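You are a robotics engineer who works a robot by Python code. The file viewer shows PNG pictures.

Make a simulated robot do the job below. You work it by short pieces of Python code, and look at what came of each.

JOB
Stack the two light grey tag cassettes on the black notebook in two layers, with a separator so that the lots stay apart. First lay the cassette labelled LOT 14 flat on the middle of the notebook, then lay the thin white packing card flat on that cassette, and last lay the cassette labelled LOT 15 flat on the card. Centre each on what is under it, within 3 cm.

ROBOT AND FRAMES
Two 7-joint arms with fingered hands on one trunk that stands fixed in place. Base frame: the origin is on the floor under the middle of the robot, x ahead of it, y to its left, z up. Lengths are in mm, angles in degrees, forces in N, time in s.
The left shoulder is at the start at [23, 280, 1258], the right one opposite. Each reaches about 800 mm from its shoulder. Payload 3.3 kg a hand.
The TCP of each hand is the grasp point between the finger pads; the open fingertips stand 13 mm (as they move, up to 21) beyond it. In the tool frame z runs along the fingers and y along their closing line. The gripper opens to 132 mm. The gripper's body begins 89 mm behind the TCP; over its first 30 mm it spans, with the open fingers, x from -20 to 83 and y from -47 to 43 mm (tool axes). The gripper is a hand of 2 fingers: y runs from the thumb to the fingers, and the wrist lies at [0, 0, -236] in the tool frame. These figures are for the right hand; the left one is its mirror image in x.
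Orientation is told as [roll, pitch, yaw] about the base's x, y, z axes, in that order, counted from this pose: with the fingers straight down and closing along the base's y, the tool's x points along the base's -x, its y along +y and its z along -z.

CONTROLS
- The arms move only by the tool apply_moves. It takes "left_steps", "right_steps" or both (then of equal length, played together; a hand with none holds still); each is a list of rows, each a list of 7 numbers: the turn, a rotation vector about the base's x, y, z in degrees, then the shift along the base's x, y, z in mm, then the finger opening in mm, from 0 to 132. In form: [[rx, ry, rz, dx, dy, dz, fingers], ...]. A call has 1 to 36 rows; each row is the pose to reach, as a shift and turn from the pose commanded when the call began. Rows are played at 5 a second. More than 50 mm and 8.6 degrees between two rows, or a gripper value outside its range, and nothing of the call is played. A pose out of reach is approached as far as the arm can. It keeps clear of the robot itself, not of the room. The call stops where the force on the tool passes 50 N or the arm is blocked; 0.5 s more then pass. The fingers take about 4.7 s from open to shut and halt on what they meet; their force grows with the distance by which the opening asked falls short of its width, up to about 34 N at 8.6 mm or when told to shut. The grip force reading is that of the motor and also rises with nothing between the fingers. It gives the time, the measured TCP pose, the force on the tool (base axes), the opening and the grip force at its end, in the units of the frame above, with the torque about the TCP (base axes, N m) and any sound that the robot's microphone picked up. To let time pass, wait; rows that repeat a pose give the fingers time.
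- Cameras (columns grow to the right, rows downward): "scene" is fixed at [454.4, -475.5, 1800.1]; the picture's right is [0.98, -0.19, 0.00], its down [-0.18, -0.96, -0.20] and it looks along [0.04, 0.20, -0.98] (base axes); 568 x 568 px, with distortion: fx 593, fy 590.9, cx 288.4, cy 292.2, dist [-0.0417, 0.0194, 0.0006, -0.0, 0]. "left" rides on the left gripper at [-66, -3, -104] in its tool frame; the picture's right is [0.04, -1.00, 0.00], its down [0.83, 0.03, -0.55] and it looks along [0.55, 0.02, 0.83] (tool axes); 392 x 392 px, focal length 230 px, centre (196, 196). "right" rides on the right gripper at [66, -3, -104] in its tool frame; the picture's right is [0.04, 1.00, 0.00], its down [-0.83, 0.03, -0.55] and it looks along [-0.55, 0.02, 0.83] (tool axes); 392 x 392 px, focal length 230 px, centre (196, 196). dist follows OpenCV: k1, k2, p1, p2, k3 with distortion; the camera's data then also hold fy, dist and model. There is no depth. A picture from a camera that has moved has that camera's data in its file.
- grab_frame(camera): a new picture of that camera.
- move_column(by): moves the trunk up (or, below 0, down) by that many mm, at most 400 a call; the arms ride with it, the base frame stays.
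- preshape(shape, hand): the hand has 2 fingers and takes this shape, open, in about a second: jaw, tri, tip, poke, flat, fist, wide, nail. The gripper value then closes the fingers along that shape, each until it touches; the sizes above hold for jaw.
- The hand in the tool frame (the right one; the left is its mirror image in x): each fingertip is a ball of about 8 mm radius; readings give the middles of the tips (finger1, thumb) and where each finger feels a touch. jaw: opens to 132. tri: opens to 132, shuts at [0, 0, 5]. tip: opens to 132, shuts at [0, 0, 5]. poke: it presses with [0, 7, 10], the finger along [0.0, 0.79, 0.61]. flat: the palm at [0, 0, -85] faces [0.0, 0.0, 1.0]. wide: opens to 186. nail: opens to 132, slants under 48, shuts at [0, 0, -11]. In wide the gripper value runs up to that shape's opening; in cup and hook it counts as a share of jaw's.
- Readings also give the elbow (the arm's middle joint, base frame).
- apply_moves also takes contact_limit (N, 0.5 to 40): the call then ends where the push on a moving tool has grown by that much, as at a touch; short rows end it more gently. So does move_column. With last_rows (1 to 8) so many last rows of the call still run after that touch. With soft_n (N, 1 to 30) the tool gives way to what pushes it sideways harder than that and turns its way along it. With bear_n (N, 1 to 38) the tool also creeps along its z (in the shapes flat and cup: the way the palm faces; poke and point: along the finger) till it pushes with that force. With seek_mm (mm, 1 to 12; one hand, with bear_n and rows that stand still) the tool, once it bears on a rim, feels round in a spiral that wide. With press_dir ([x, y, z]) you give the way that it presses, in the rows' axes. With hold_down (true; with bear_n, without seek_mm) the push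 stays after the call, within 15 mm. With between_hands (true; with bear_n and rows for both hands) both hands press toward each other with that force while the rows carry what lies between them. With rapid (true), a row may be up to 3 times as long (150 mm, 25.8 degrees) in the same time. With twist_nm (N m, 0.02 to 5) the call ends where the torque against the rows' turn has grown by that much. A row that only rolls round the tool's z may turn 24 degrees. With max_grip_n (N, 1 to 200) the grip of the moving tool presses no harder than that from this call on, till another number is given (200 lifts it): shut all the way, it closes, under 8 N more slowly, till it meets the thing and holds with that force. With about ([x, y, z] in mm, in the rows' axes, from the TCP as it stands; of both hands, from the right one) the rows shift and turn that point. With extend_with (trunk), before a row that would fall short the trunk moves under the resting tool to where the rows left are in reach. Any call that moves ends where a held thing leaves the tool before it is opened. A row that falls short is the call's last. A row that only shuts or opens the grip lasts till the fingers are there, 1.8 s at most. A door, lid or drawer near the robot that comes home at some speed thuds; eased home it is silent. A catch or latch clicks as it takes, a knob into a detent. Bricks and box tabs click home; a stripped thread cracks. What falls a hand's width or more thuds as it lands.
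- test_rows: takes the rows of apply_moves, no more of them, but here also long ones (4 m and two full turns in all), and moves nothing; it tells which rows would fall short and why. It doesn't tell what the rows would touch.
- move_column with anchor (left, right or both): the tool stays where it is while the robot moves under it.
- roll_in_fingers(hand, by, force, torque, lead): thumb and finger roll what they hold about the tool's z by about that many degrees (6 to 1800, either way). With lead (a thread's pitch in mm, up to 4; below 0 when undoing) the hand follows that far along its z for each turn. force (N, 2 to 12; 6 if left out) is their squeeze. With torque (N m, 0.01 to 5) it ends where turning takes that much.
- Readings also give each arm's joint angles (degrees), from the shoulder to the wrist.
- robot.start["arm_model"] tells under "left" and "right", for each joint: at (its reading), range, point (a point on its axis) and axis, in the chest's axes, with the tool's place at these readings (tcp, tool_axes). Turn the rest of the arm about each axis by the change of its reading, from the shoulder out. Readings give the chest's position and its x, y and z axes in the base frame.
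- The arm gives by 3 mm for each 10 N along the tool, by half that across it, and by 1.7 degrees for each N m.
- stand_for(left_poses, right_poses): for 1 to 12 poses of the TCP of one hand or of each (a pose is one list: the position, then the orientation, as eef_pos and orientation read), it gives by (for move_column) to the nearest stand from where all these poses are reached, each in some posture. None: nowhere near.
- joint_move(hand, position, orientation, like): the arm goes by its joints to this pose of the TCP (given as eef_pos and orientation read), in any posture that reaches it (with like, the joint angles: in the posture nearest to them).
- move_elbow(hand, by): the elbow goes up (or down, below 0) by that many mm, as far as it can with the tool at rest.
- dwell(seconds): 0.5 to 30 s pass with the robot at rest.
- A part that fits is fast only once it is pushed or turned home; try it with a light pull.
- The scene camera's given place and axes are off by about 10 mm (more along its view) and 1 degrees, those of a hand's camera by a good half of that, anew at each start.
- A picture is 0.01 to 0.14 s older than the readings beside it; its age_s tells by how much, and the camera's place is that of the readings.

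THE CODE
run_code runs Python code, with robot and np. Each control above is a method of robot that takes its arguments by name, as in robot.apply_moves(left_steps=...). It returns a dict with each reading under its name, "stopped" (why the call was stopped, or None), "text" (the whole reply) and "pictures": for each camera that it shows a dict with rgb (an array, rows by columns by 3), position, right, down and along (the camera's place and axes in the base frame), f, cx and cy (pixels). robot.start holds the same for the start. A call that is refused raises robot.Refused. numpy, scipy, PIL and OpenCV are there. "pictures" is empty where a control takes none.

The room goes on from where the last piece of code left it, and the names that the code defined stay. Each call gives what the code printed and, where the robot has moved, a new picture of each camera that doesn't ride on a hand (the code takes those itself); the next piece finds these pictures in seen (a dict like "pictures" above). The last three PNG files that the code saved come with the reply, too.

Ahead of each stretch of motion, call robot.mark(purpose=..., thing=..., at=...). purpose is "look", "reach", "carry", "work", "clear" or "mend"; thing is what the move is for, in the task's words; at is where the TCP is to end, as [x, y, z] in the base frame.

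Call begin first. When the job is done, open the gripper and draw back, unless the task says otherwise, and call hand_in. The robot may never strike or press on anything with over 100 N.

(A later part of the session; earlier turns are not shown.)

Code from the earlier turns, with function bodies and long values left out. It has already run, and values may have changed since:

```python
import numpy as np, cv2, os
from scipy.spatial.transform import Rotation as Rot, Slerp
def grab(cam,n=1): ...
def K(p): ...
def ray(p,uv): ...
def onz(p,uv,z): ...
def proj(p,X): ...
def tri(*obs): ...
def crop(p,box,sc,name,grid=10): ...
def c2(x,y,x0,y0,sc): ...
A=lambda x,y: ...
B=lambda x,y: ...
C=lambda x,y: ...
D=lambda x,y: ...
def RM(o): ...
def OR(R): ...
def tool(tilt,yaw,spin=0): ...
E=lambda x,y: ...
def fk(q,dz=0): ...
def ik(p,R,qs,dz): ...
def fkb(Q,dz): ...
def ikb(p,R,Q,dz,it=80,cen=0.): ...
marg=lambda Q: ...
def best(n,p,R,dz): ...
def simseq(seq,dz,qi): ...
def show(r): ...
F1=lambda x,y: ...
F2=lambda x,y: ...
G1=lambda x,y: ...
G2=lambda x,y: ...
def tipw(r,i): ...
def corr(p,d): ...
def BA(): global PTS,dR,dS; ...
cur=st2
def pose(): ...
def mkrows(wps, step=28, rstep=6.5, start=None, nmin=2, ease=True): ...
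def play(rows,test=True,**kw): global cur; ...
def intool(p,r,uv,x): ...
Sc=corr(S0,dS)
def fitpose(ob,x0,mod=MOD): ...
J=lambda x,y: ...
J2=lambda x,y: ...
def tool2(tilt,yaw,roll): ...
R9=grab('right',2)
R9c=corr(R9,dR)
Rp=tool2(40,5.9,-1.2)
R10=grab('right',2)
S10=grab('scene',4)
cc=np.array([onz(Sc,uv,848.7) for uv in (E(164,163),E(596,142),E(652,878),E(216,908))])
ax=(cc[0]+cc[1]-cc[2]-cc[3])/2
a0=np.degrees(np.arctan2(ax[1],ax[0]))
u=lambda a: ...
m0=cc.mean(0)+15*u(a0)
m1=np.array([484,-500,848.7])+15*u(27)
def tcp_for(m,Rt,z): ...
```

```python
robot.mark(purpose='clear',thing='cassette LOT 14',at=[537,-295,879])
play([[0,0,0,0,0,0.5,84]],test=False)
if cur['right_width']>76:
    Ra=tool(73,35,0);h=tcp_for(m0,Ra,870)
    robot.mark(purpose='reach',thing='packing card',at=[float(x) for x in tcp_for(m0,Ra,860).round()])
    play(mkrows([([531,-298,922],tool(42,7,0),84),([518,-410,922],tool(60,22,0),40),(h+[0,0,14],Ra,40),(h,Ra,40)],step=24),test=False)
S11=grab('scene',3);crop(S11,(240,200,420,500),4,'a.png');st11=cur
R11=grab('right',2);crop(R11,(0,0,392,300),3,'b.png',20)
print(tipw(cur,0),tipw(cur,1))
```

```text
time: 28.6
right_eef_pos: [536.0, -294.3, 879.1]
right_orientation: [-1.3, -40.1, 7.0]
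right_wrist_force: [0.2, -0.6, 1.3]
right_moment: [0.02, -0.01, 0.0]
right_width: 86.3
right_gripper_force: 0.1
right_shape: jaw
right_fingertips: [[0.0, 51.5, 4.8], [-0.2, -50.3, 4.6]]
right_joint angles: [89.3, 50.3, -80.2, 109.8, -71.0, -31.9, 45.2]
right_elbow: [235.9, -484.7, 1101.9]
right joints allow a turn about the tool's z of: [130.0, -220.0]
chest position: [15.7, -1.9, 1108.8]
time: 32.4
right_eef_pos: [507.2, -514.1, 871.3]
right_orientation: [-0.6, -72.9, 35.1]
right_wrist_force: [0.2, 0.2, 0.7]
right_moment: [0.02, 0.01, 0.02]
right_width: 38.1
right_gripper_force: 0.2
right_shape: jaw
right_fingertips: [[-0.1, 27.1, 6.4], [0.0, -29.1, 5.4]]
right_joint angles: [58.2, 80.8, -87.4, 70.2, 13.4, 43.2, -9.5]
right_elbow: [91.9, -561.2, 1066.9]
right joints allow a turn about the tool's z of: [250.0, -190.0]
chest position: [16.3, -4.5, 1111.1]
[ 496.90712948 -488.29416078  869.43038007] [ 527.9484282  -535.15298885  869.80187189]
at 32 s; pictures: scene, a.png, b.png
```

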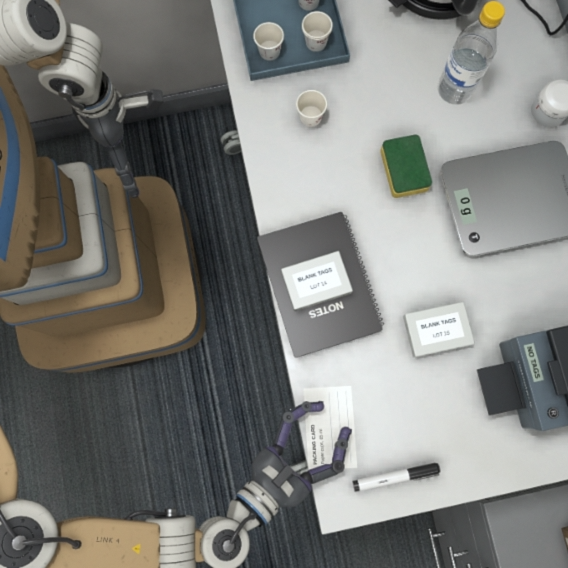

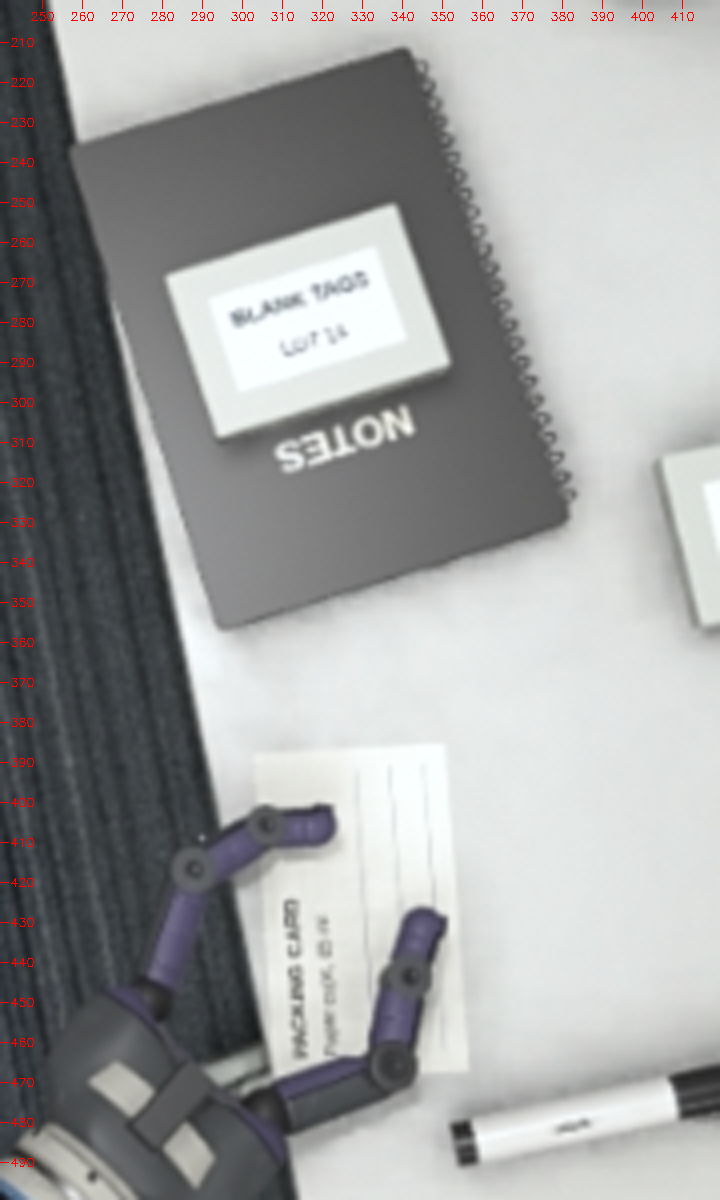

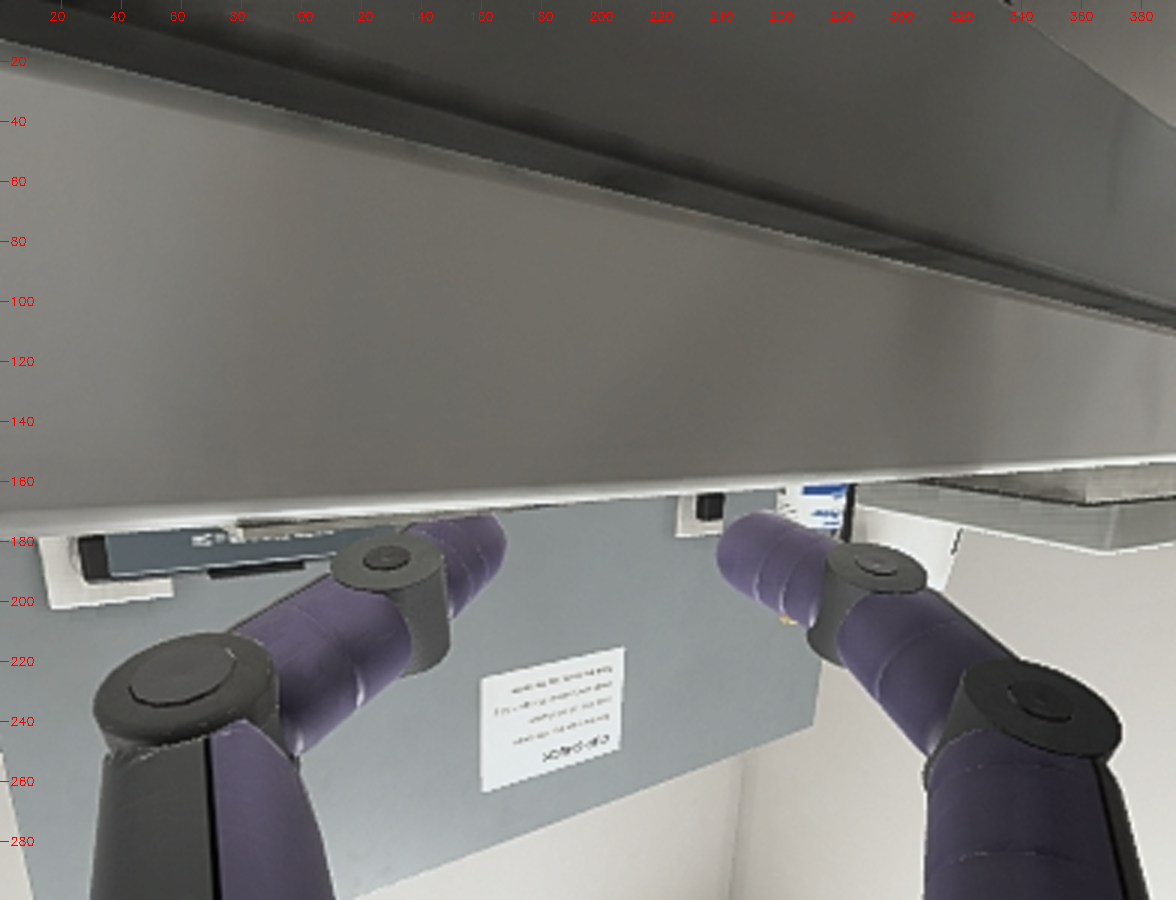

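```python
play([[0,0,0,0,0,-4,40],[0,0,0,0,0,-6,40],[0,0,0,0,0,-6,40],[0,0,0,0,0,-6,40]],test=False,bear_n=4,press_dir=[0,0,-1])
print(tipw(cur,0),tipw(cur,1));st12=cur
S12=grab('scene',3);crop(S12,(260,370,385,490),8,'a.png')
```

```text
time: 33.4
right_eef_pos: [508.9, -514.0, 860.5]
right_orientation: [-0.6, -72.9, 35.2]
right_wrist_force: [0.1, 0.4, 1.7]
right_mean force: [0.15, -0.25, -0.07]
right_moment: [0.03, 0.01, 0.01]
right_width: 38.1
right_gripper_force: 0.2
right_shape: jaw
right_fingertips: [[-0.1, 27.1, 6.4], [-1.0, -27.9, 5.2]]
right_touch: [[6.6, 26.9, 8.2], [7.1, -27.9, 7.2]]
right_joint angles: [56.2, 79.1, -87.2, 67.9, 15.6, 43.8, -8.9]
right_elbow: [98.6, -558.8, 1061.9]
right joints allow a turn about the tool's z of: [260.0, -190.0]
chest position: [16.3, -4.4, 1111.1]
[ 498.5621055  -488.21216452  858.63038007] [ 529.08614514 -533.96827875  860.0127748 ]
at 33 s; pictures: scene, a.png
```

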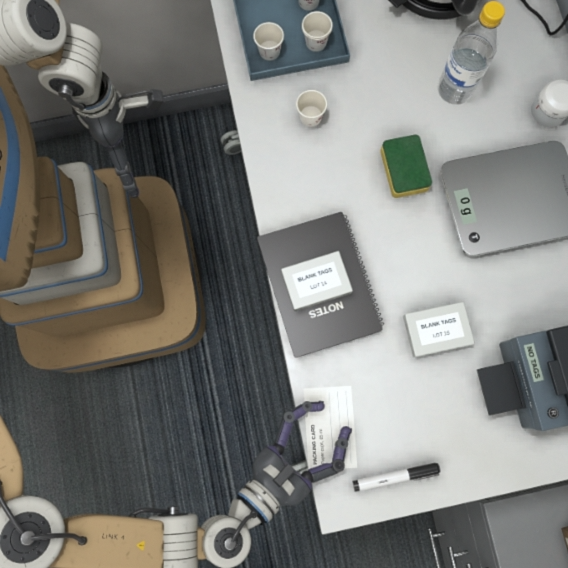

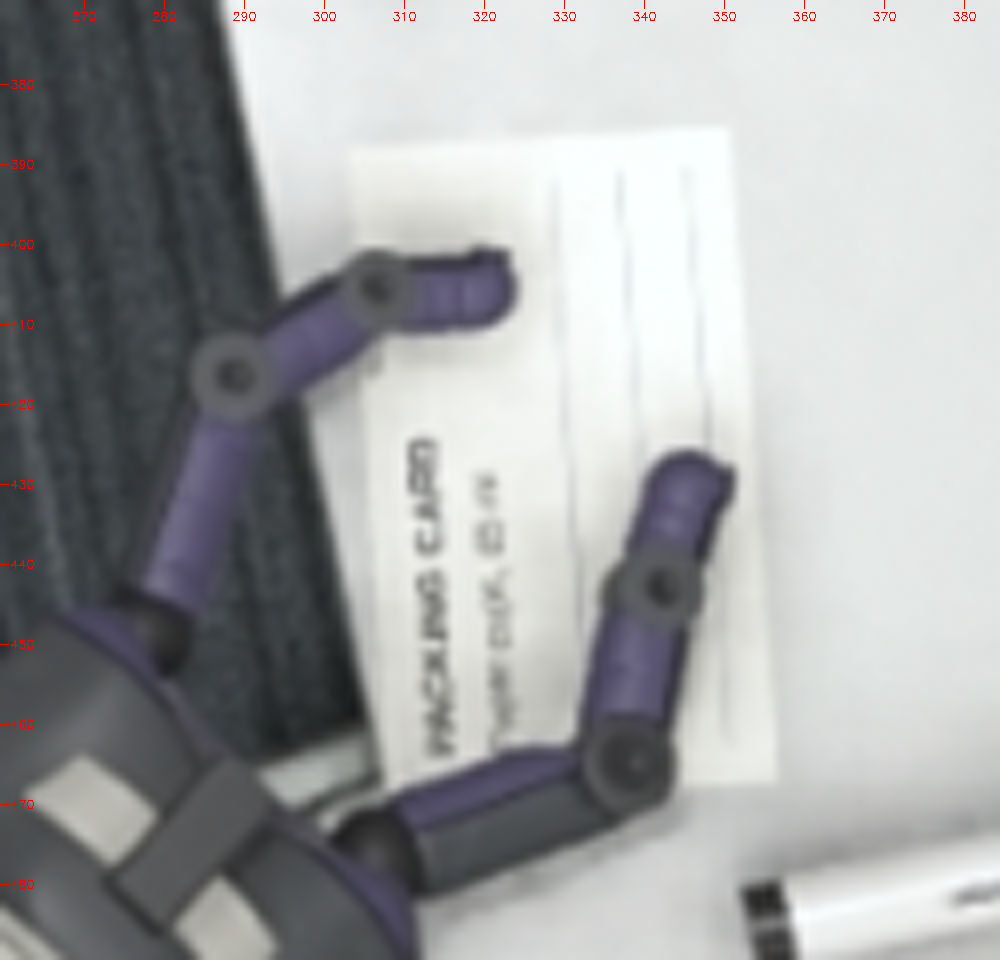

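```python
p,_=pose();mid=(tipw(cur,0)+tipw(cur,1))/2;off=(p-mid)*[1,1,0]
rows=[[0,0,0,0,0,0,40]]
for t in np.linspace(0,1,15)[1:]:
    s_=.4*t+.6*(3*t*t-2*t**3);a=-55*s_
    d=np.array([-15,4,0])*s_+Rot.from_euler('z',a,degrees=True).apply(off)-off
    rows.append([0,0,float(a),float(d[0]),float(d[1]),0,40])
robot.mark(purpose='work',thing='packing card',at=[float(x) for x in (p+d).round()])
play(rows,bear_n=4,press_dir=[0,0,-1])
print(tipw(cur,0),tipw(cur,1));st13=cur
S13=grab('scene',3);crop(S13,(245,365,370,485),8,'a.png')
```

```text
TEST every row is in reach
right fingertips at the last pose, as now bent (base frame): [[508.0, -482.0, 857.0], [488.0, -533.0, 857.0]]
time: 36.9
right_eef_pos: [493.4, -505.9, 859.2]
right_orientation: [-0.8, -72.9, -19.2]
right_wrist_force: [1.3, 0.3, 3.3]
right_moment: [-0.03, -0.01, 0.0]
right_width: 37.3
right_gripper_force: 0.3
right_shape: jaw
right_fingertips: [[-0.3, 27.0, 5.3], [-1.0, -27.9, 5.2]]
right_touch: [[6.4, 26.1, 10.1], [6.0, -29.1, 9.6]]
right_joint angles: [45.5, 77.9, -87.2, 116.5, 43.7, -51.1, -22.0]
right_elbow: [92.5, -558.7, 1043.3]
right joints allow a turn about the tool's z of: [190.0, -150.0]
chest position: [14.8, -3.0, 1111.3]
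[ 507.46123905 -482.28749045  857.8176291 ] [ 488.82091849 -533.92270092  858.74147425]
at 37 s; pictures: scene, a.png
```

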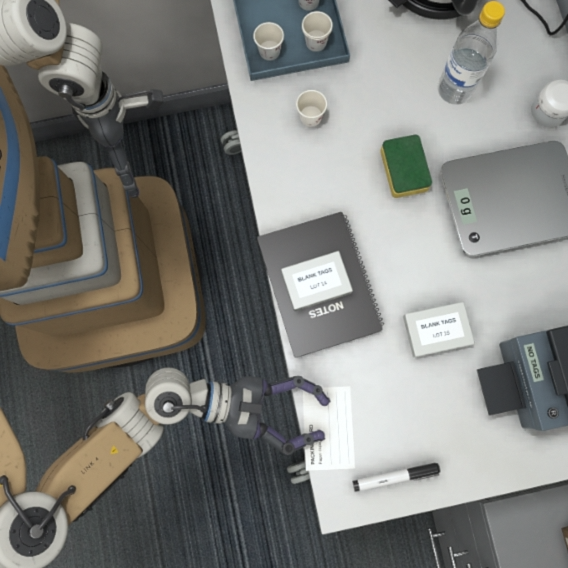

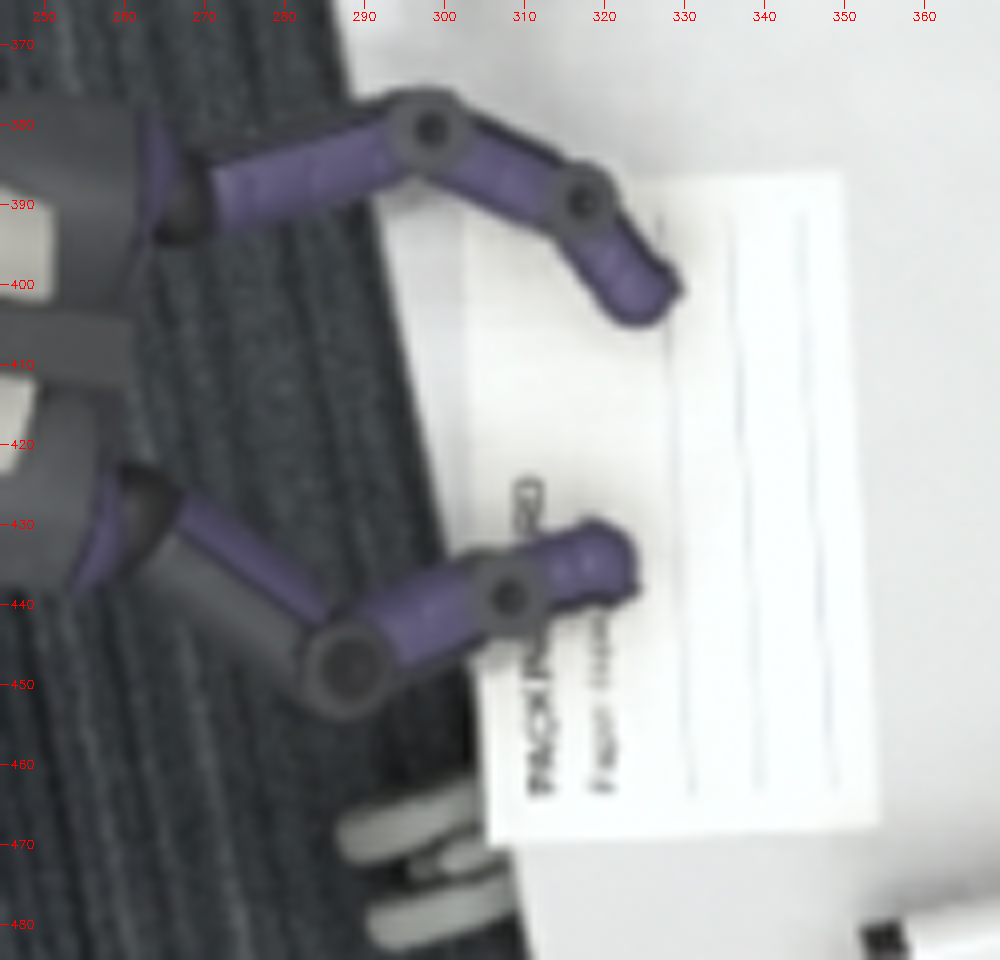

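```python
def about_rows(R_list,shifts,op):
    p,Rc=pose();mid=(tipw(cur,0)+tipw(cur,1))/2;off=p-mid;rows=[]
    for Rt,s_ in zip(R_list,shifts):
        dRm=Rot.from_matrix(Rt@Rc.T);d=np.array(s_)+dRm.apply(off)-off
        rows.append([float(x) for x in np.r_[np.degrees(dRm.as_rotvec()),d,op]])
    return rows
Rl=[tool(76,-20,0),tool(79,-20,0),tool(82,-20,0)]+[tool(82,-20-a,0) for a in (1,3,6,9,11,12)]
rows=about_rows(Rl,[[0,0,0]]*9,40)
robot.mark(purpose='mend',thing='packing card',at=[float(x) for x in (pose()[0]+rows[-1][3:6]).round()])
play(rows,bear_n=3,press_dir=[0,0,-1])
print(tipw(cur,0),tipw(cur,1));st14=cur
S14=grab('scene',3);crop(S14,(245,365,370,485),8,'a.png')
```

```text
TEST every row is in reach
right fingertips at the last pose, as now bent (base frame): [[512.0, -485.0, 856.0], [483.0, -531.0, 856.0]]
time: 39.1
right_eef_pos: [495.0, -503.8, 859.6]
right_orientation: [1.5, -81.7, -33.6]
right_wrist_force: [0.1, -0.4, 1.2]
right_moment: [-0.05, 0.0, 0.01]
right_width: 38.2
right_gripper_force: 0.3
right_shape: jaw
right_fingertips: [[-0.3, 27.0, 5.3], [-1.0, -27.9, 5.2]]
right_touch: [[5.8, 26.0, 5.6], [7.0, -28.0, 6.6]]
right_joint angles: [36.1, 57.3, -81.8, 107.5, 85.5, -53.5, -59.1]
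right_elbow: [134.2, -509.8, 960.8]
right joints allow a turn about the tool's z of: [240.0, -110.0]
chest position: [15.1, -2.7, 1111.3]
[ 513.83352272 -483.74147289  859.23405978] [ 484.64752911 -530.2434958   859.73370212]
at 39 s; pictures: scene, a.png
```

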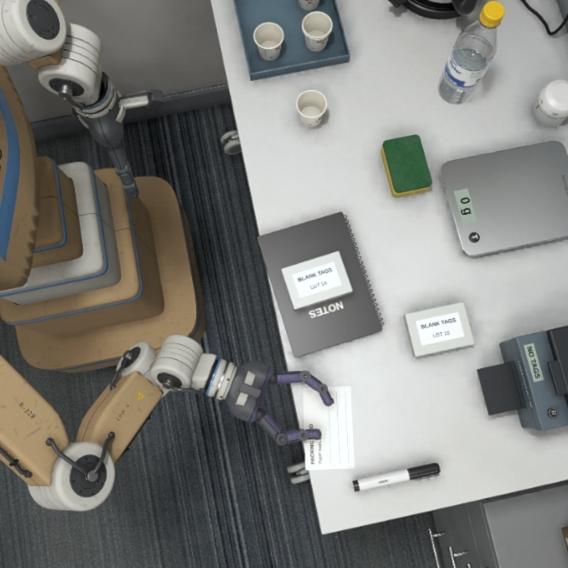

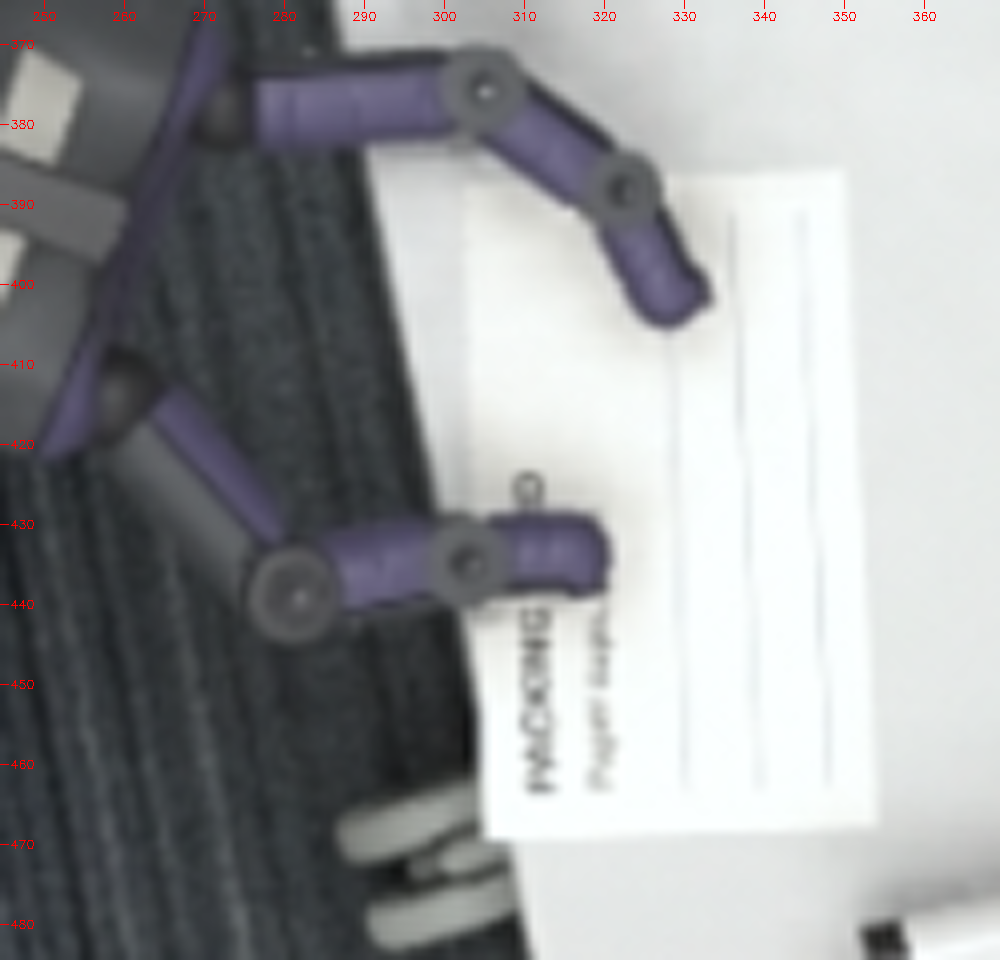

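```python
M=lambda x,y:c2(x,y,245,365,8)
cc=np.array([onz(Sc,uv,848.7) for uv in (M(465,181),M(846,170),M(878,827),M(486,841))]);print(cc.round(1),cc.mean(0))
ax=(cc[0]+cc[1]-cc[2]-cc[3])/2;a0=np.degrees(np.arctan2(ax[1],ax[0]));print(a0)
print('tips seen',onz(Sc,M(668,294),857),onz(Sc,M(575,552),857))
m0=cc.mean(0)+5*u(a0);Ra=tool(80,21,0);h=tcp_for(m0,Ra,866)
robot.mark(purpose='mend',thing='packing card',at=[float(x) for x in tcp_for(m0,Ra,859).round()])
p,Rc=pose()
play(mkrows([(p+[0,0,9],tool(80,-29,0),40),(h+[0,0,3],Ra,90)],step=8,rstep=6))
print(tipw(cur,0),tipw(cur,1))
S15=grab('scene',3);crop(S15,(245,365,370,485),8,'a.png')
```

```text
[[ 482.1 -455.5  848.7]
 [ 557.2 -468.7  848.7]
 [ 535.3 -594.4  848.7]
 [ 459.8 -581.4  848.7]] [ 508.59884303 -524.99251866  848.7       ]
80.07075827140012
tips seen [ 516.34896039 -485.40441747  857.        ] [ 487.94893735 -530.41701425  857.        ]
TEST every row is in reach
right fingertips at the last pose, as now bent (base frame): [[499.0, -496.0, 867.0], [518.0, -547.0, 867.0]]
time: 41.7
right_eef_pos: [502.7, -521.1, 867.8]
right_orientation: [0.9, -80.4, 19.9]
right_wrist_force: [1.0, -0.2, -0.6]
right_moment: [0.03, 0.03, -0.02]
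right_width: 86.1
right_gripper_force: 0.0
right_shape: jaw
right_fingertips: [[-0.6, 53.1, 5.4], [-0.5, -52.5, 5.2]]
right_joint angles: [32.2, 83.1, -71.6, 82.1, 32.2, 22.8, -4.8]
right_elbow: [69.0, -565.1, 1060.7]
right joints allow a turn about the tool's z of: [180.0, -170.0]
chest position: [14.9, -4.1, 1109.1]
[ 488.9258509  -469.53088131  867.63025239] [ 526.20329189 -568.33212381  867.28838431]
at 42 s; pictures: scene, a.png
```

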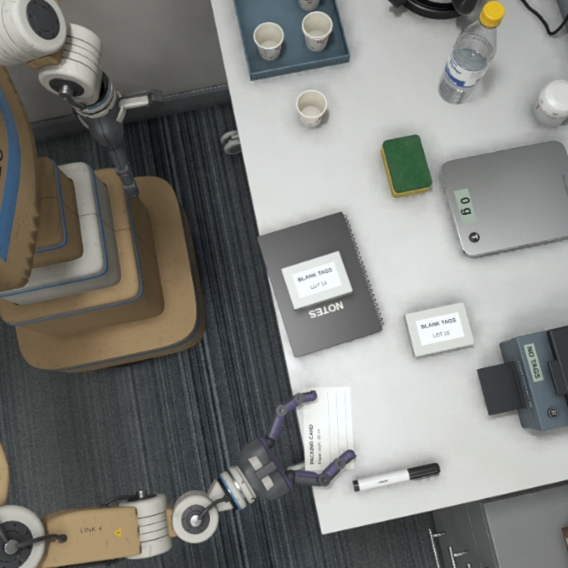

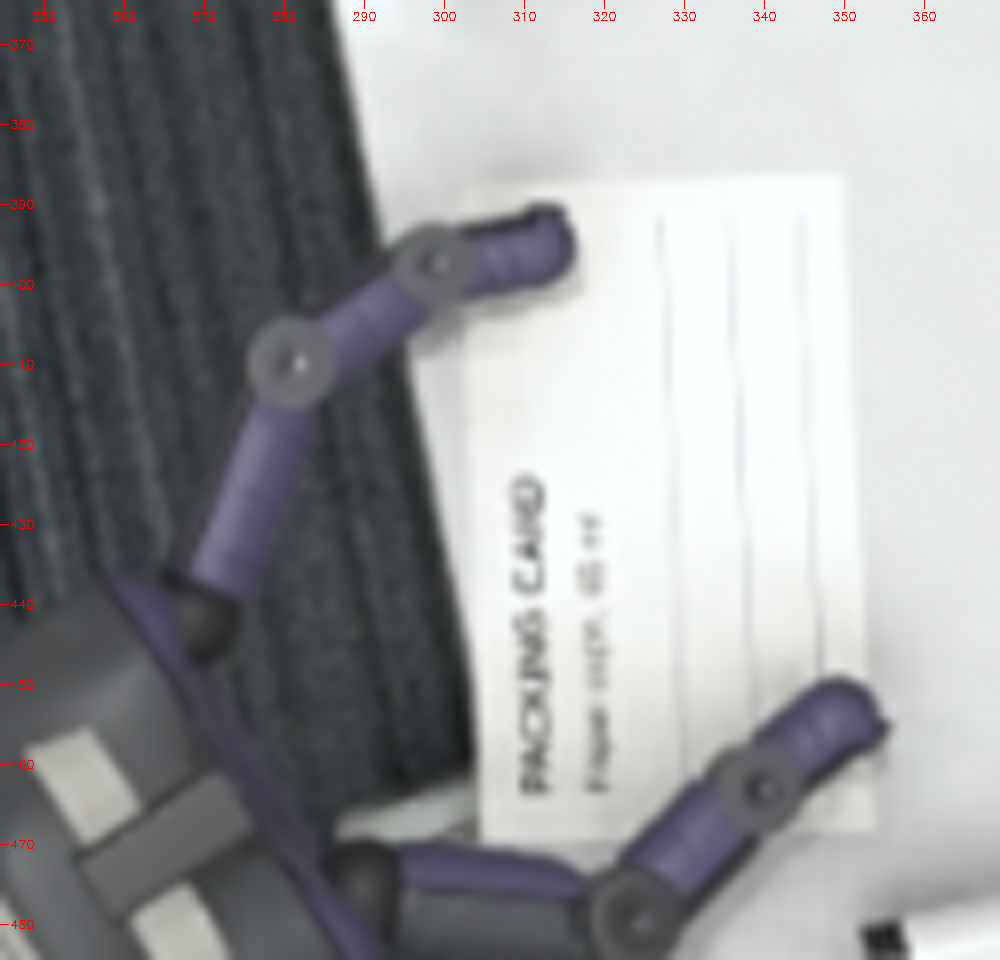

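```python
play([[0,0,0,-1.5,-2,-4,90]]+[[0,0,0,-1.5,-2,-5,90]]*4,test=False,bear_n=3.5,press_dir=[0,0,-1])
print(tipw(cur,0),tipw(cur,1))
def twist_rows(angs,shifts,op):
    p,_=pose();mid=(tipw(cur,0)+tipw(cur,1))/2;off=(p-mid)*[1,1,0];rows=[]
    for a,s_ in zip(angs,shifts):
        d=np.array(s_,float)+Rot.from_euler('z',a,degrees=True).apply(off)-off
        rows.append([0,0,float(a),float(d[0]),float(d[1]),0,op])
    return rows
robot.mark(purpose='work',thing='packing card',at=[484,-518,859])
an=[0,-1.5,-4,-8,-12,-15]
play(twist_rows(an,[[a*.15,0,0] for a in an],90),test=False,bear_n=3.5,press_dir=[0,0,-1])
print(tipw(cur,0),tipw(cur,1))
S16=grab('scene',3);crop(S16,(245,365,370,485),8,'a.png')
```

```text
time: 43.0
right_eef_pos: [502.4, -523.9, 859.2]
right_orientation: [-0.4, -80.4, 21.0]
right_wrist_force: [0.3, -0.1, 3.4]
right_mean force: [-0.21, -0.12, 1.23]
right_moment: [-0.06, -0.06, -0.01]
right_width: 86.1
right_gripper_force: 0.1
right_shape: jaw
right_fingertips: [[-0.6, 53.1, 5.4], [-0.5, -52.5, 5.2]]
right_touch: [[7.1, 52.8, 5.1], [6.6, -52.9, 6.2]]
right_joint angles: [31.1, 81.6, -71.9, 79.9, 33.8, 23.5, -4.8]
right_elbow: [71.8, -566.3, 1049.7]
right joints allow a turn about the tool's z of: [180.0, -170.0]
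chest position: [14.5, -3.6, 1109.2]
[ 488.78990172 -472.28839504  858.82924634] [ 525.75385168 -571.20792332  858.88694511]
time: 44.7
right_eef_pos: [500.7, -523.6, 857.8]
right_orientation: [-1.4, -80.5, 7.3]
right_wrist_force: [-0.3, 0.1, 3.7]
right_moment: [0.01, -0.01, 0.01]
right_width: 89.8
right_gripper_force: 7.6
right_shape: jaw
right_fingertips: [[0.2, 51.3, 5.7], [0.1, -50.3, 4.6]]
right_touch: [[6.4, 51.2, 7.4], [6.7, -50.5, 6.9]]
right_joint angles: [27.7, 84.0, -72.7, 95.8, 38.4, -2.0, -10.0]
right_elbow: [66.6, -569.0, 1058.5]
right joints allow a turn about the tool's z of: [180.0, -160.0]
chest position: [15.0, -3.6, 1108.1]
[ 500.96924177 -472.00213644  856.45538652] [ 510.38388792 -573.16867527  857.14521245]
at 45 s; pictures: scene, a.png
```

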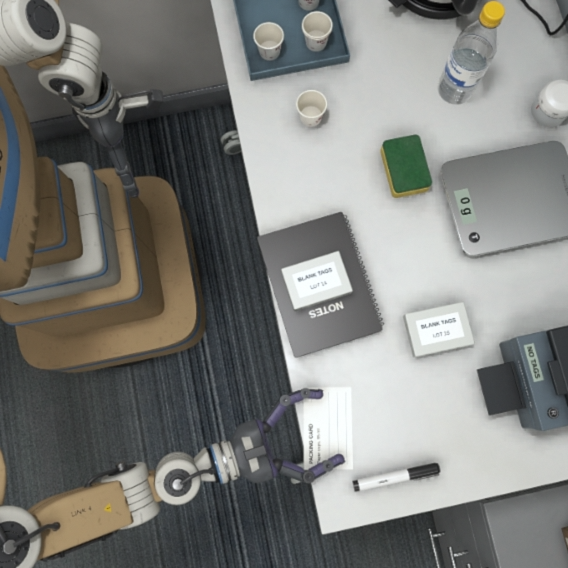

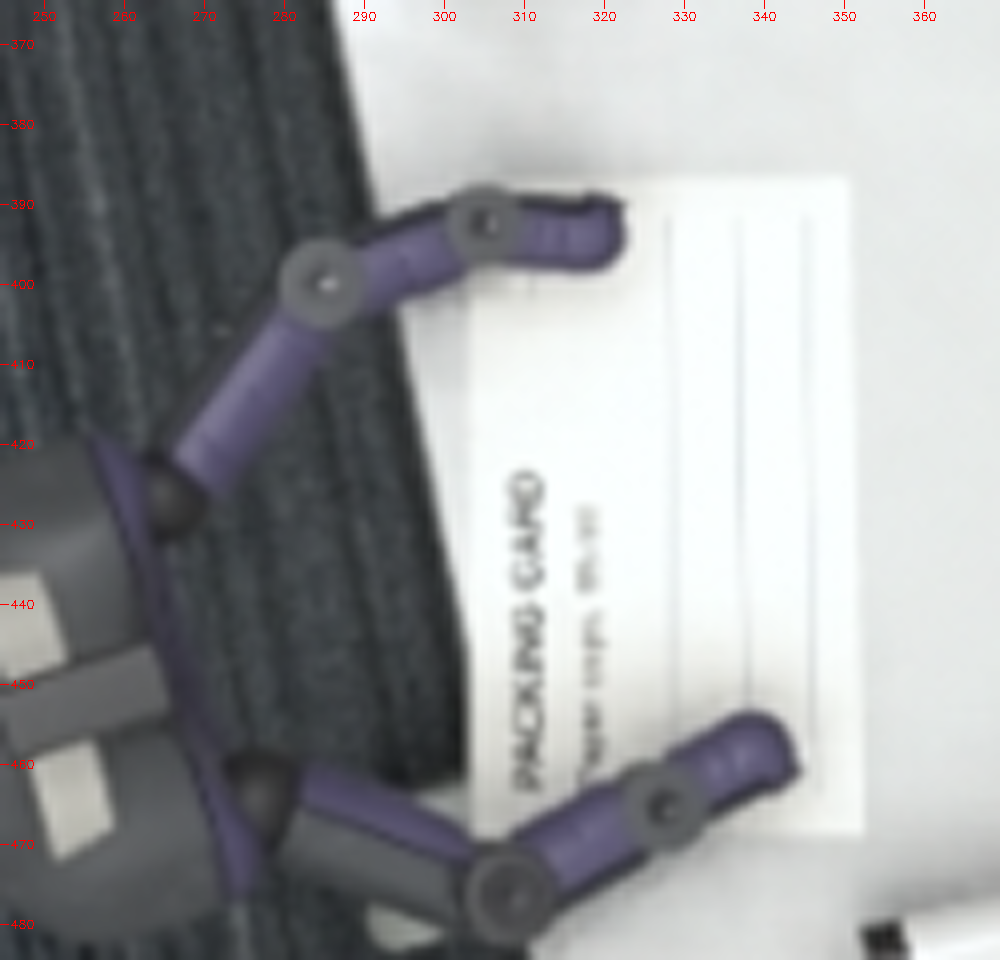

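```python
rows=[[0,0,0,0,0,0,90]]*2+[[0,0,0,-12*t,8*t,0,90] for t in (.15,.45,.8,1)]
play(rows,test=False,bear_n=1.2,press_dir=[0,0,-1])
print(tipw(cur,0),tipw(cur,1))
S17=grab('scene',3);crop(S17,(245,365,370,485),8,'a.png')
```

```text
time: 46.2
right_eef_pos: [487.0, -514.8, 858.2]
right_orientation: [-1.3, -80.2, 7.2]
right_wrist_force: [0.5, -0.3, 0.8]
right_moment: [-0.01, 0.02, 0.0]
right_width: 87.4
right_gripper_force: 1.1
right_shape: jaw
right_fingertips: [[0.0, 50.2, 6.1], [-0.5, -52.2, 5.3]]
right_touch: [[6.8, 49.9, 7.2], [8.8, -52.7, 6.4]]
right_joint angles: [26.0, 85.7, -73.6, 99.8, 40.9, -3.9, -11.4]
right_elbow: [59.0, -570.7, 1066.8]
right joints allow a turn about the tool's z of: [180.0, -160.0]
chest position: [15.2, -3.8, 1108.1]
[ 487.80272667 -464.25212029  856.96813699] [ 497.66256532 -566.1755448   857.9924013 ]
at 46 s; pictures: scene, a.png
```

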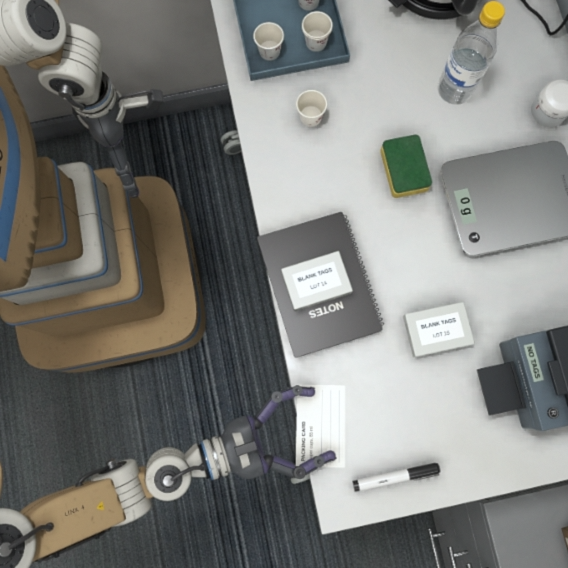

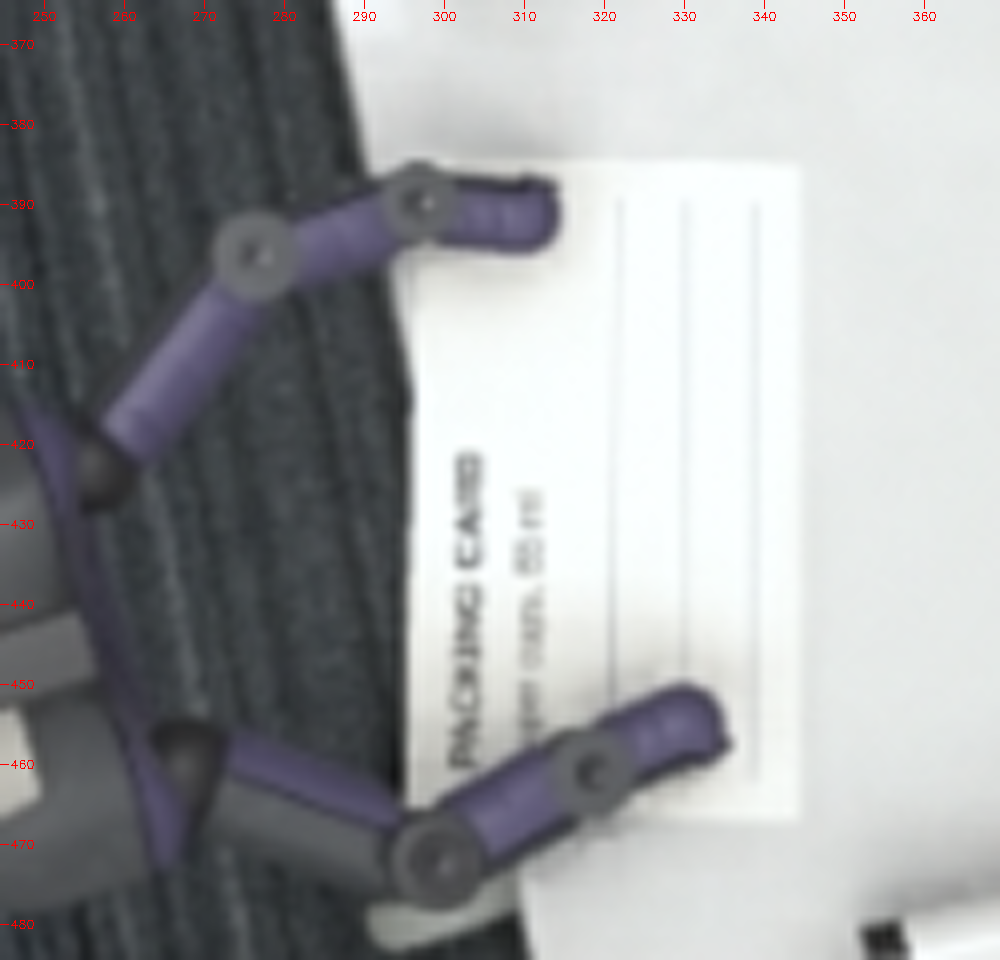

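```python
an=[-2,-6,-11,-16,-21,-26,-30,-32]
play(twist_rows(an,[[0,0,0] for a in an],90),bear_n=1.0,press_dir=[0,0,-1])
print(tipw(cur,0),tipw(cur,1))
S18=grab('scene',3);crop(S18,(245,365,370,485),8,'a.png')
```

```text
TEST every row is in reach
right fingertips at the last pose, as now bent (base frame): [[516.0, -470.0, 857.0], [470.0, -561.0, 858.0]]
time: 48.3
right_eef_pos: [487.5, -511.8, 859.7]
right_orientation: [-1.2, -79.9, -24.9]
right_wrist_force: [0.3, 0.6, 1.2]
right_moment: [-0.01, -0.03, 0.04]
right_width: 87.8
right_gripper_force: 0.9
right_shape: jaw
right_fingertips: [[0.1, 50.5, 6.5], [-0.2, -52.8, 5.3]]
right_touch: [[7.3, 51.2, 7.2], [8.4, -52.7, 6.0]]
right_joint angles: [25.9, 66.3, -69.8, 112.6, 67.3, -48.9, -46.5]
right_elbow: [94.8, -536.6, 980.3]
right joints allow a turn about the tool's z of: [270.0, -130.0]
chest position: [15.4, -3.4, 1108.1]
[ 515.43198906 -469.25252662  858.27644948] [ 469.0036319  -561.53494209  859.1615743 ]
at 48 s; pictures: scene, a.png
```

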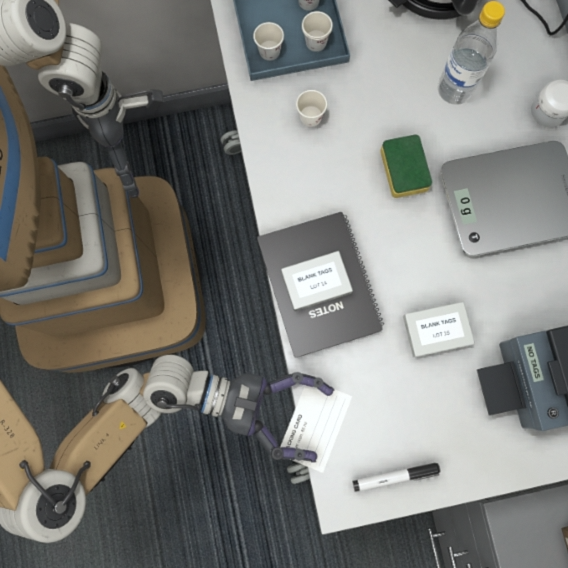

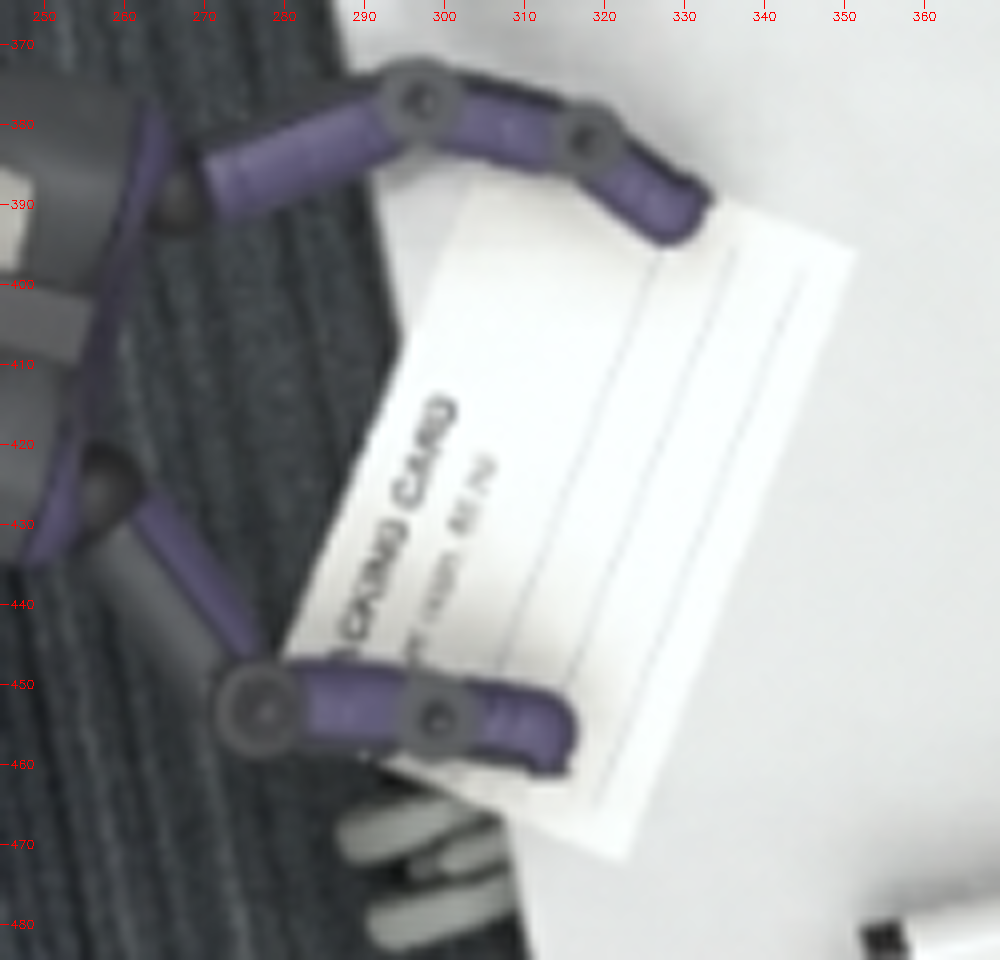

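```python
fa,fb=onz(Sc,M(859,251),848.7),onz(Sc,M(625,862),848.7)
a1=np.degrees(np.arctan2(*(fa-fb)[1::-1]));cen=(fa+fb)/2+38*u(a1+90);print(fa,fb,a1,cen)
print('edge',onz(Sc,M(402,340),848.7),onz(Sc,M(503,815),848.7))
for beta,al in ((25,52),(35,52)):
    c=np.array([481,-514,852.]);pp=c-53*u(al)+10*u(al+90);print(pp)
    Rp=tool(90,beta,90);t0=pp-Rp@[0,0,5];Rl=tool(90,7-(al-beta),90)
    lay=np.array([538,-292,883.])-55*u(7)+10*u(97)-Rl@[0,0,5]
    w=[([476,-509,859.7],tool(80,-32,0),90),([465,-512,885],tool(80,-25,0),60),(t0-55*u(beta)+[0,0,35],tool(87,beta-10,60),30),(t0-40*u(beta),Rp,30),(t0,Rp,30),(t0+[0,0,55],Rp,0),(lay+[-25,0,20],Rl,0),(lay,Rl,0),(lay-[35,0,2],Rl,0)]
    print(beta,robot.test_rows(right_steps=mkrows(w,ease=False))['text'])
```

```text
[ 556.1742913  -484.88583049  848.7       ] [ 485.5370201 -590.765726   848.7      ] 56.29095234322902 [ 489.24472887 -516.73669801  848.7       ]
edge [ 463.38939658 -483.62886339  848.7       ] [ 464.09811033 -577.21427554  848.7       ]
[ 440.48983427 -549.60795519  852.        ]
25 every row is in reach
right fingertips at the last pose, as now bent (base frame): [[449.0, -289.0, 931.0], [448.0, -289.0, 827.0]]
[ 440.48983427 -549.60795519  852.        ]
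35 every row is in reach
right fingertips at the last pose, as now bent (base frame): [[449.0, -289.0, 931.0], [448.0, -289.0, 827.0]]
at 48 s; pictures: scene
```

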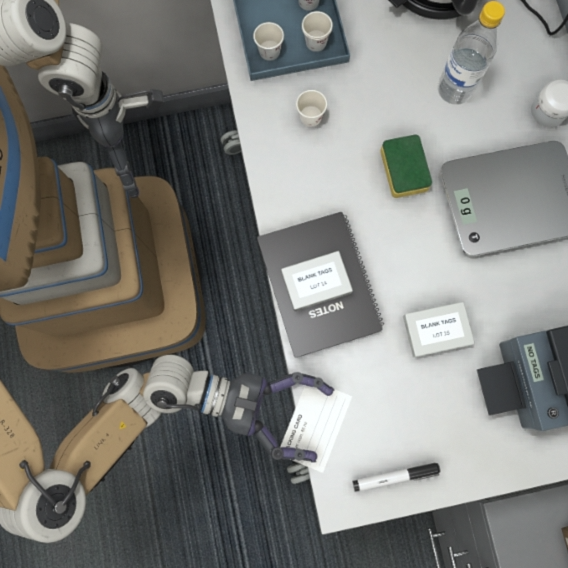

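```python
ts=[.15,.45,.8,1]
robot.mark(purpose='work',thing='packing card',at=[479,-508,859])
play(twist_rows([-6*t for t in ts],[[-9*t,3*t,0] for t in ts],90),bear_n=1.0,press_dir=[0,0,-1])
print(tipw(cur,0),tipw(cur,1))
S19=grab('scene',3);crop(S19,(245,365,370,485),8,'a.png')
```

```text
TEST every row is in reach
right fingertips at the last pose, as now bent (base frame): [[512.0, -468.0, 857.0], [456.0, -556.0, 858.0]]
time: 49.5
right_eef_pos: [479.3, -507.8, 859.1]
right_orientation: [-0.2, -80.0, -31.8]
right_wrist_force: [-0.3, -1.3, 1.9]
right_moment: [-0.03, -0.03, 0.0]
right_width: 88.2
right_gripper_force: 0.9
right_shape: jaw
right_fingertips: [[0.1, 50.5, 6.5], [-0.2, -52.8, 5.3]]
right_touch: [[7.2, 50.1, 7.3], [7.3, -52.9, 5.7]]
right_joint angles: [25.7, 58.6, -68.4, 112.6, 81.5, -52.0, -62.7]
right_elbow: [104.4, -513.7, 952.4]
right joints allow a turn about the tool's z of: [270.0, -110.0]
chest position: [15.5, -3.2, 1108.1]
[ 511.47227512 -468.35544829  857.84220261] [ 455.77838193 -555.3628584   858.40863629]
at 50 s; pictures: scene, a.png
```

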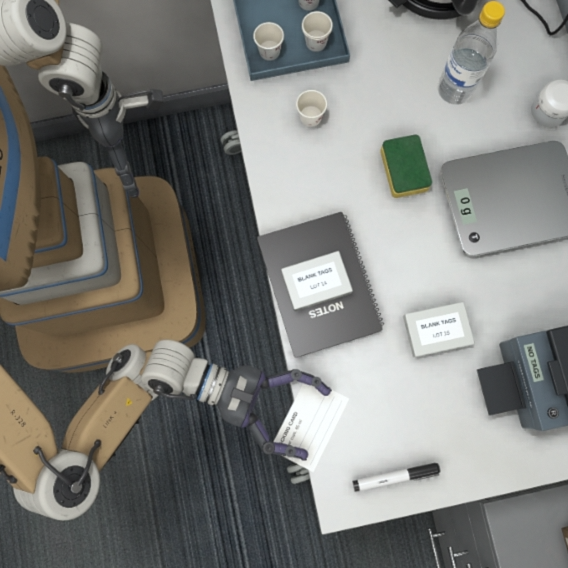

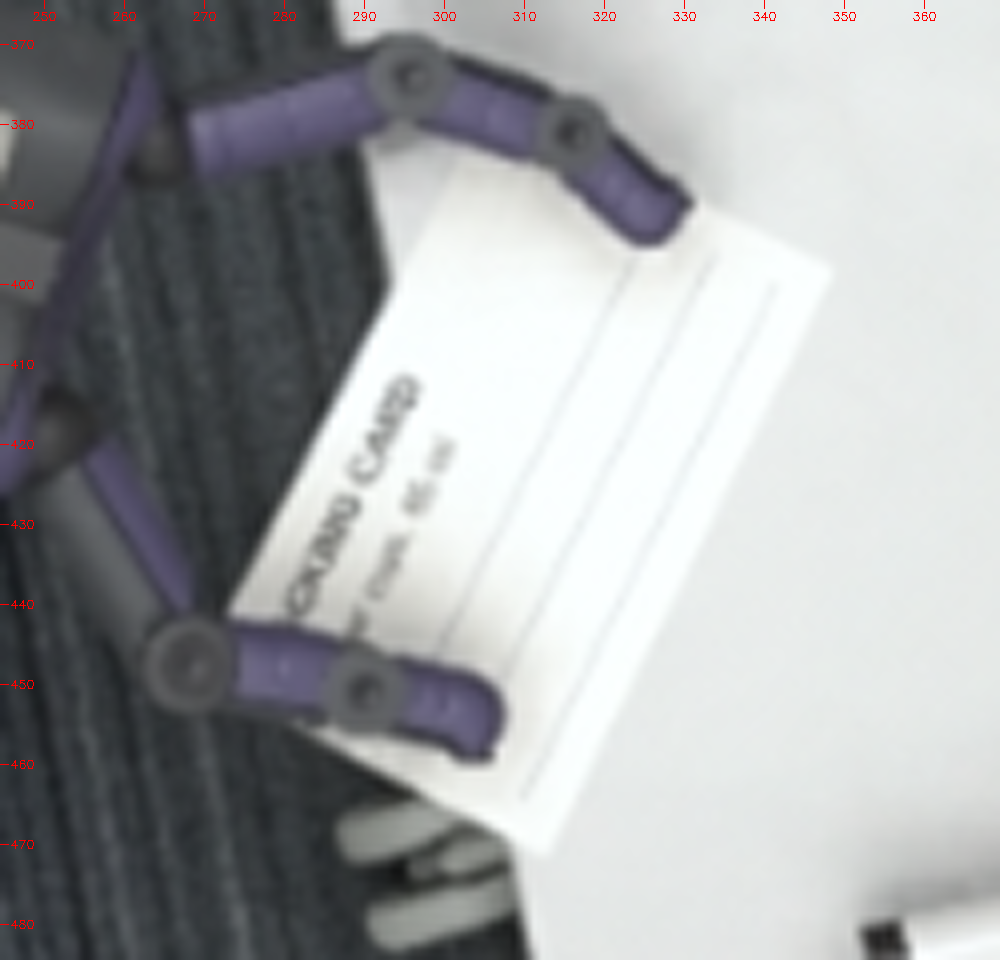

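```python
fa,fb=onz(Sc,M(834,268),848.7),onz(Sc,M(546,857),848.7)
a1=np.degrees(np.arctan2(*(fa-fb)[1::-1]));cen=(fa+fb)/2+38*u(a1+90);print(a1,cen)
cz=np.array([cen[0]-2,cen[1],851.3]);beta=32
pp=cz-53*u(a1)+8*u(a1+90);Rp=tool(90,beta,90);t0=pp-Rp@[0,0,5];print(pp)
p,Rc=pose()
w=[(p+[0,0,14],tool(80,-31,-1.5),88),([455,-525,905],tool(83,-8,20),30),(t0-45*u(beta)+[0,0,32],tool(88,beta-6,70),30),(t0-36*u(beta),Rp,30)]
rows=mkrows(w,step=12,rstep=6.5);print(len(rows))
HP=[([0,s_*y,z],r_) for s_ in (1,-1) for y,z,r_ in ((52,5,10),(23,5,10),(50,-18,10),(32,-17,10),(55,-48,11),(30,-100,22))]+[([70,-3,-104],18),([40,0,-104],12)]
def clear(rows):
    out=[]
    for i,rw in enumerate(rows):
        Rt=Rot.from_rotvec(np.radians(rw[:3])).as_matrix()@Rc;t=p+rw[3:6];m=[99,99]
        for k,(q,r_) in enumerate(HP):
            if i>14 and abs(q[1])in(52,50): continue
            X=t+Rt@q;d=X-cz
            m[0]=min(m[0],np.linalg.norm([max(abs(d@u(a1))-64,0),max(abs(d@u(a1+90))-38,0),d[2]])-r_)
            m[1]=min(m[1],np.hypot(max(462-X[0],0),max(X[2]-851,0))-r_)
        out.append(m)
    print(np.round(out).T)
clear(rows);print(robot.test_rows(right_steps=rows)['text'])
```

```text
51.25365188345034 [ 480.96602856 -513.14169506  848.7       ]
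[ 439.55532411 -549.47069689  851.3       ]
23
[[ 2.  8. 14. 18. 22. 25. 27. 26. 22. 18. 18. 19. 23. 26. 28. 29. 29. 27.
  24. 22. 21. 21. 23.]
 [ 2.  8. 15. 19. 23. 26. 28. 28. 25. 23. 23. 25. 29. 34. 39. 48. 49. 48.
  48. 47. 46. 44. 43.]]
every row is in reach
right fingertips at the last pose, as now bent (base frame): [[410.0, -569.0, 901.0], [409.0, -569.0, 797.0]]
at 50 s; pictures: scene
```

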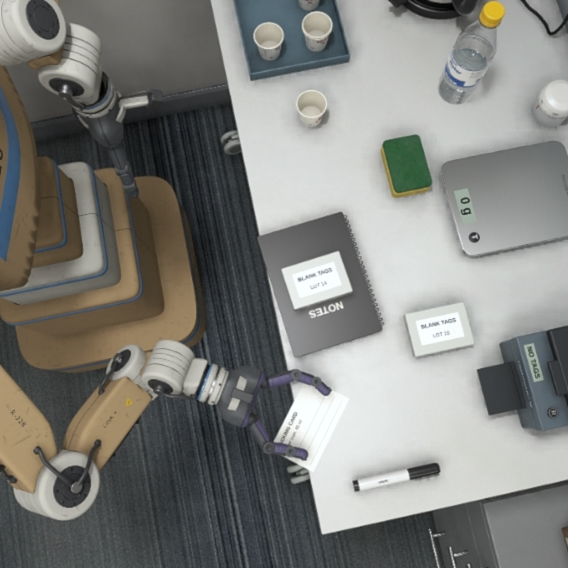

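```python
robot.mark(purpose='reach',thing='packing card',at=[float(x) for x in t0.round()])
play(rows,test=False)
print(tipw(cur,0),tipw(cur,1));st20=cur
S20=grab('scene',3);crop(S20,(225,365,370,505),8,'a.png')
R20=grab('right',3);crop(R20,(0,0,392,392),3,'b.png',20)
```

```text
time: 54.5
right_eef_pos: [405.8, -572.4, 849.9]
right_orientation: [90.0, -0.1, -58.2]
right_wrist_force: [-0.1, -0.1, 0.1]
right_moment: [0.01, -0.01, -0.04]
right_width: 30.0
right_gripper_force: 0.1
right_shape: jaw
right_fingertips: [[-0.7, 23.0, 4.4], [0.0, -23.1, 4.4]]
right_joint angles: [7.1, 62.6, -39.7, 37.7, 62.7, 69.2, 110.5]
right_elbow: [65.4, -529.5, 959.4]
right joints allow a turn about the tool's z of: [170.0, -290.0]
chest position: [14.8, -3.1, 1108.9]
[ 409.88724299 -570.64220162  872.9011867 ] [ 409.56077317 -570.1156597   826.80003518]
at 55 s; pictures: scene, a.png, b.png
```

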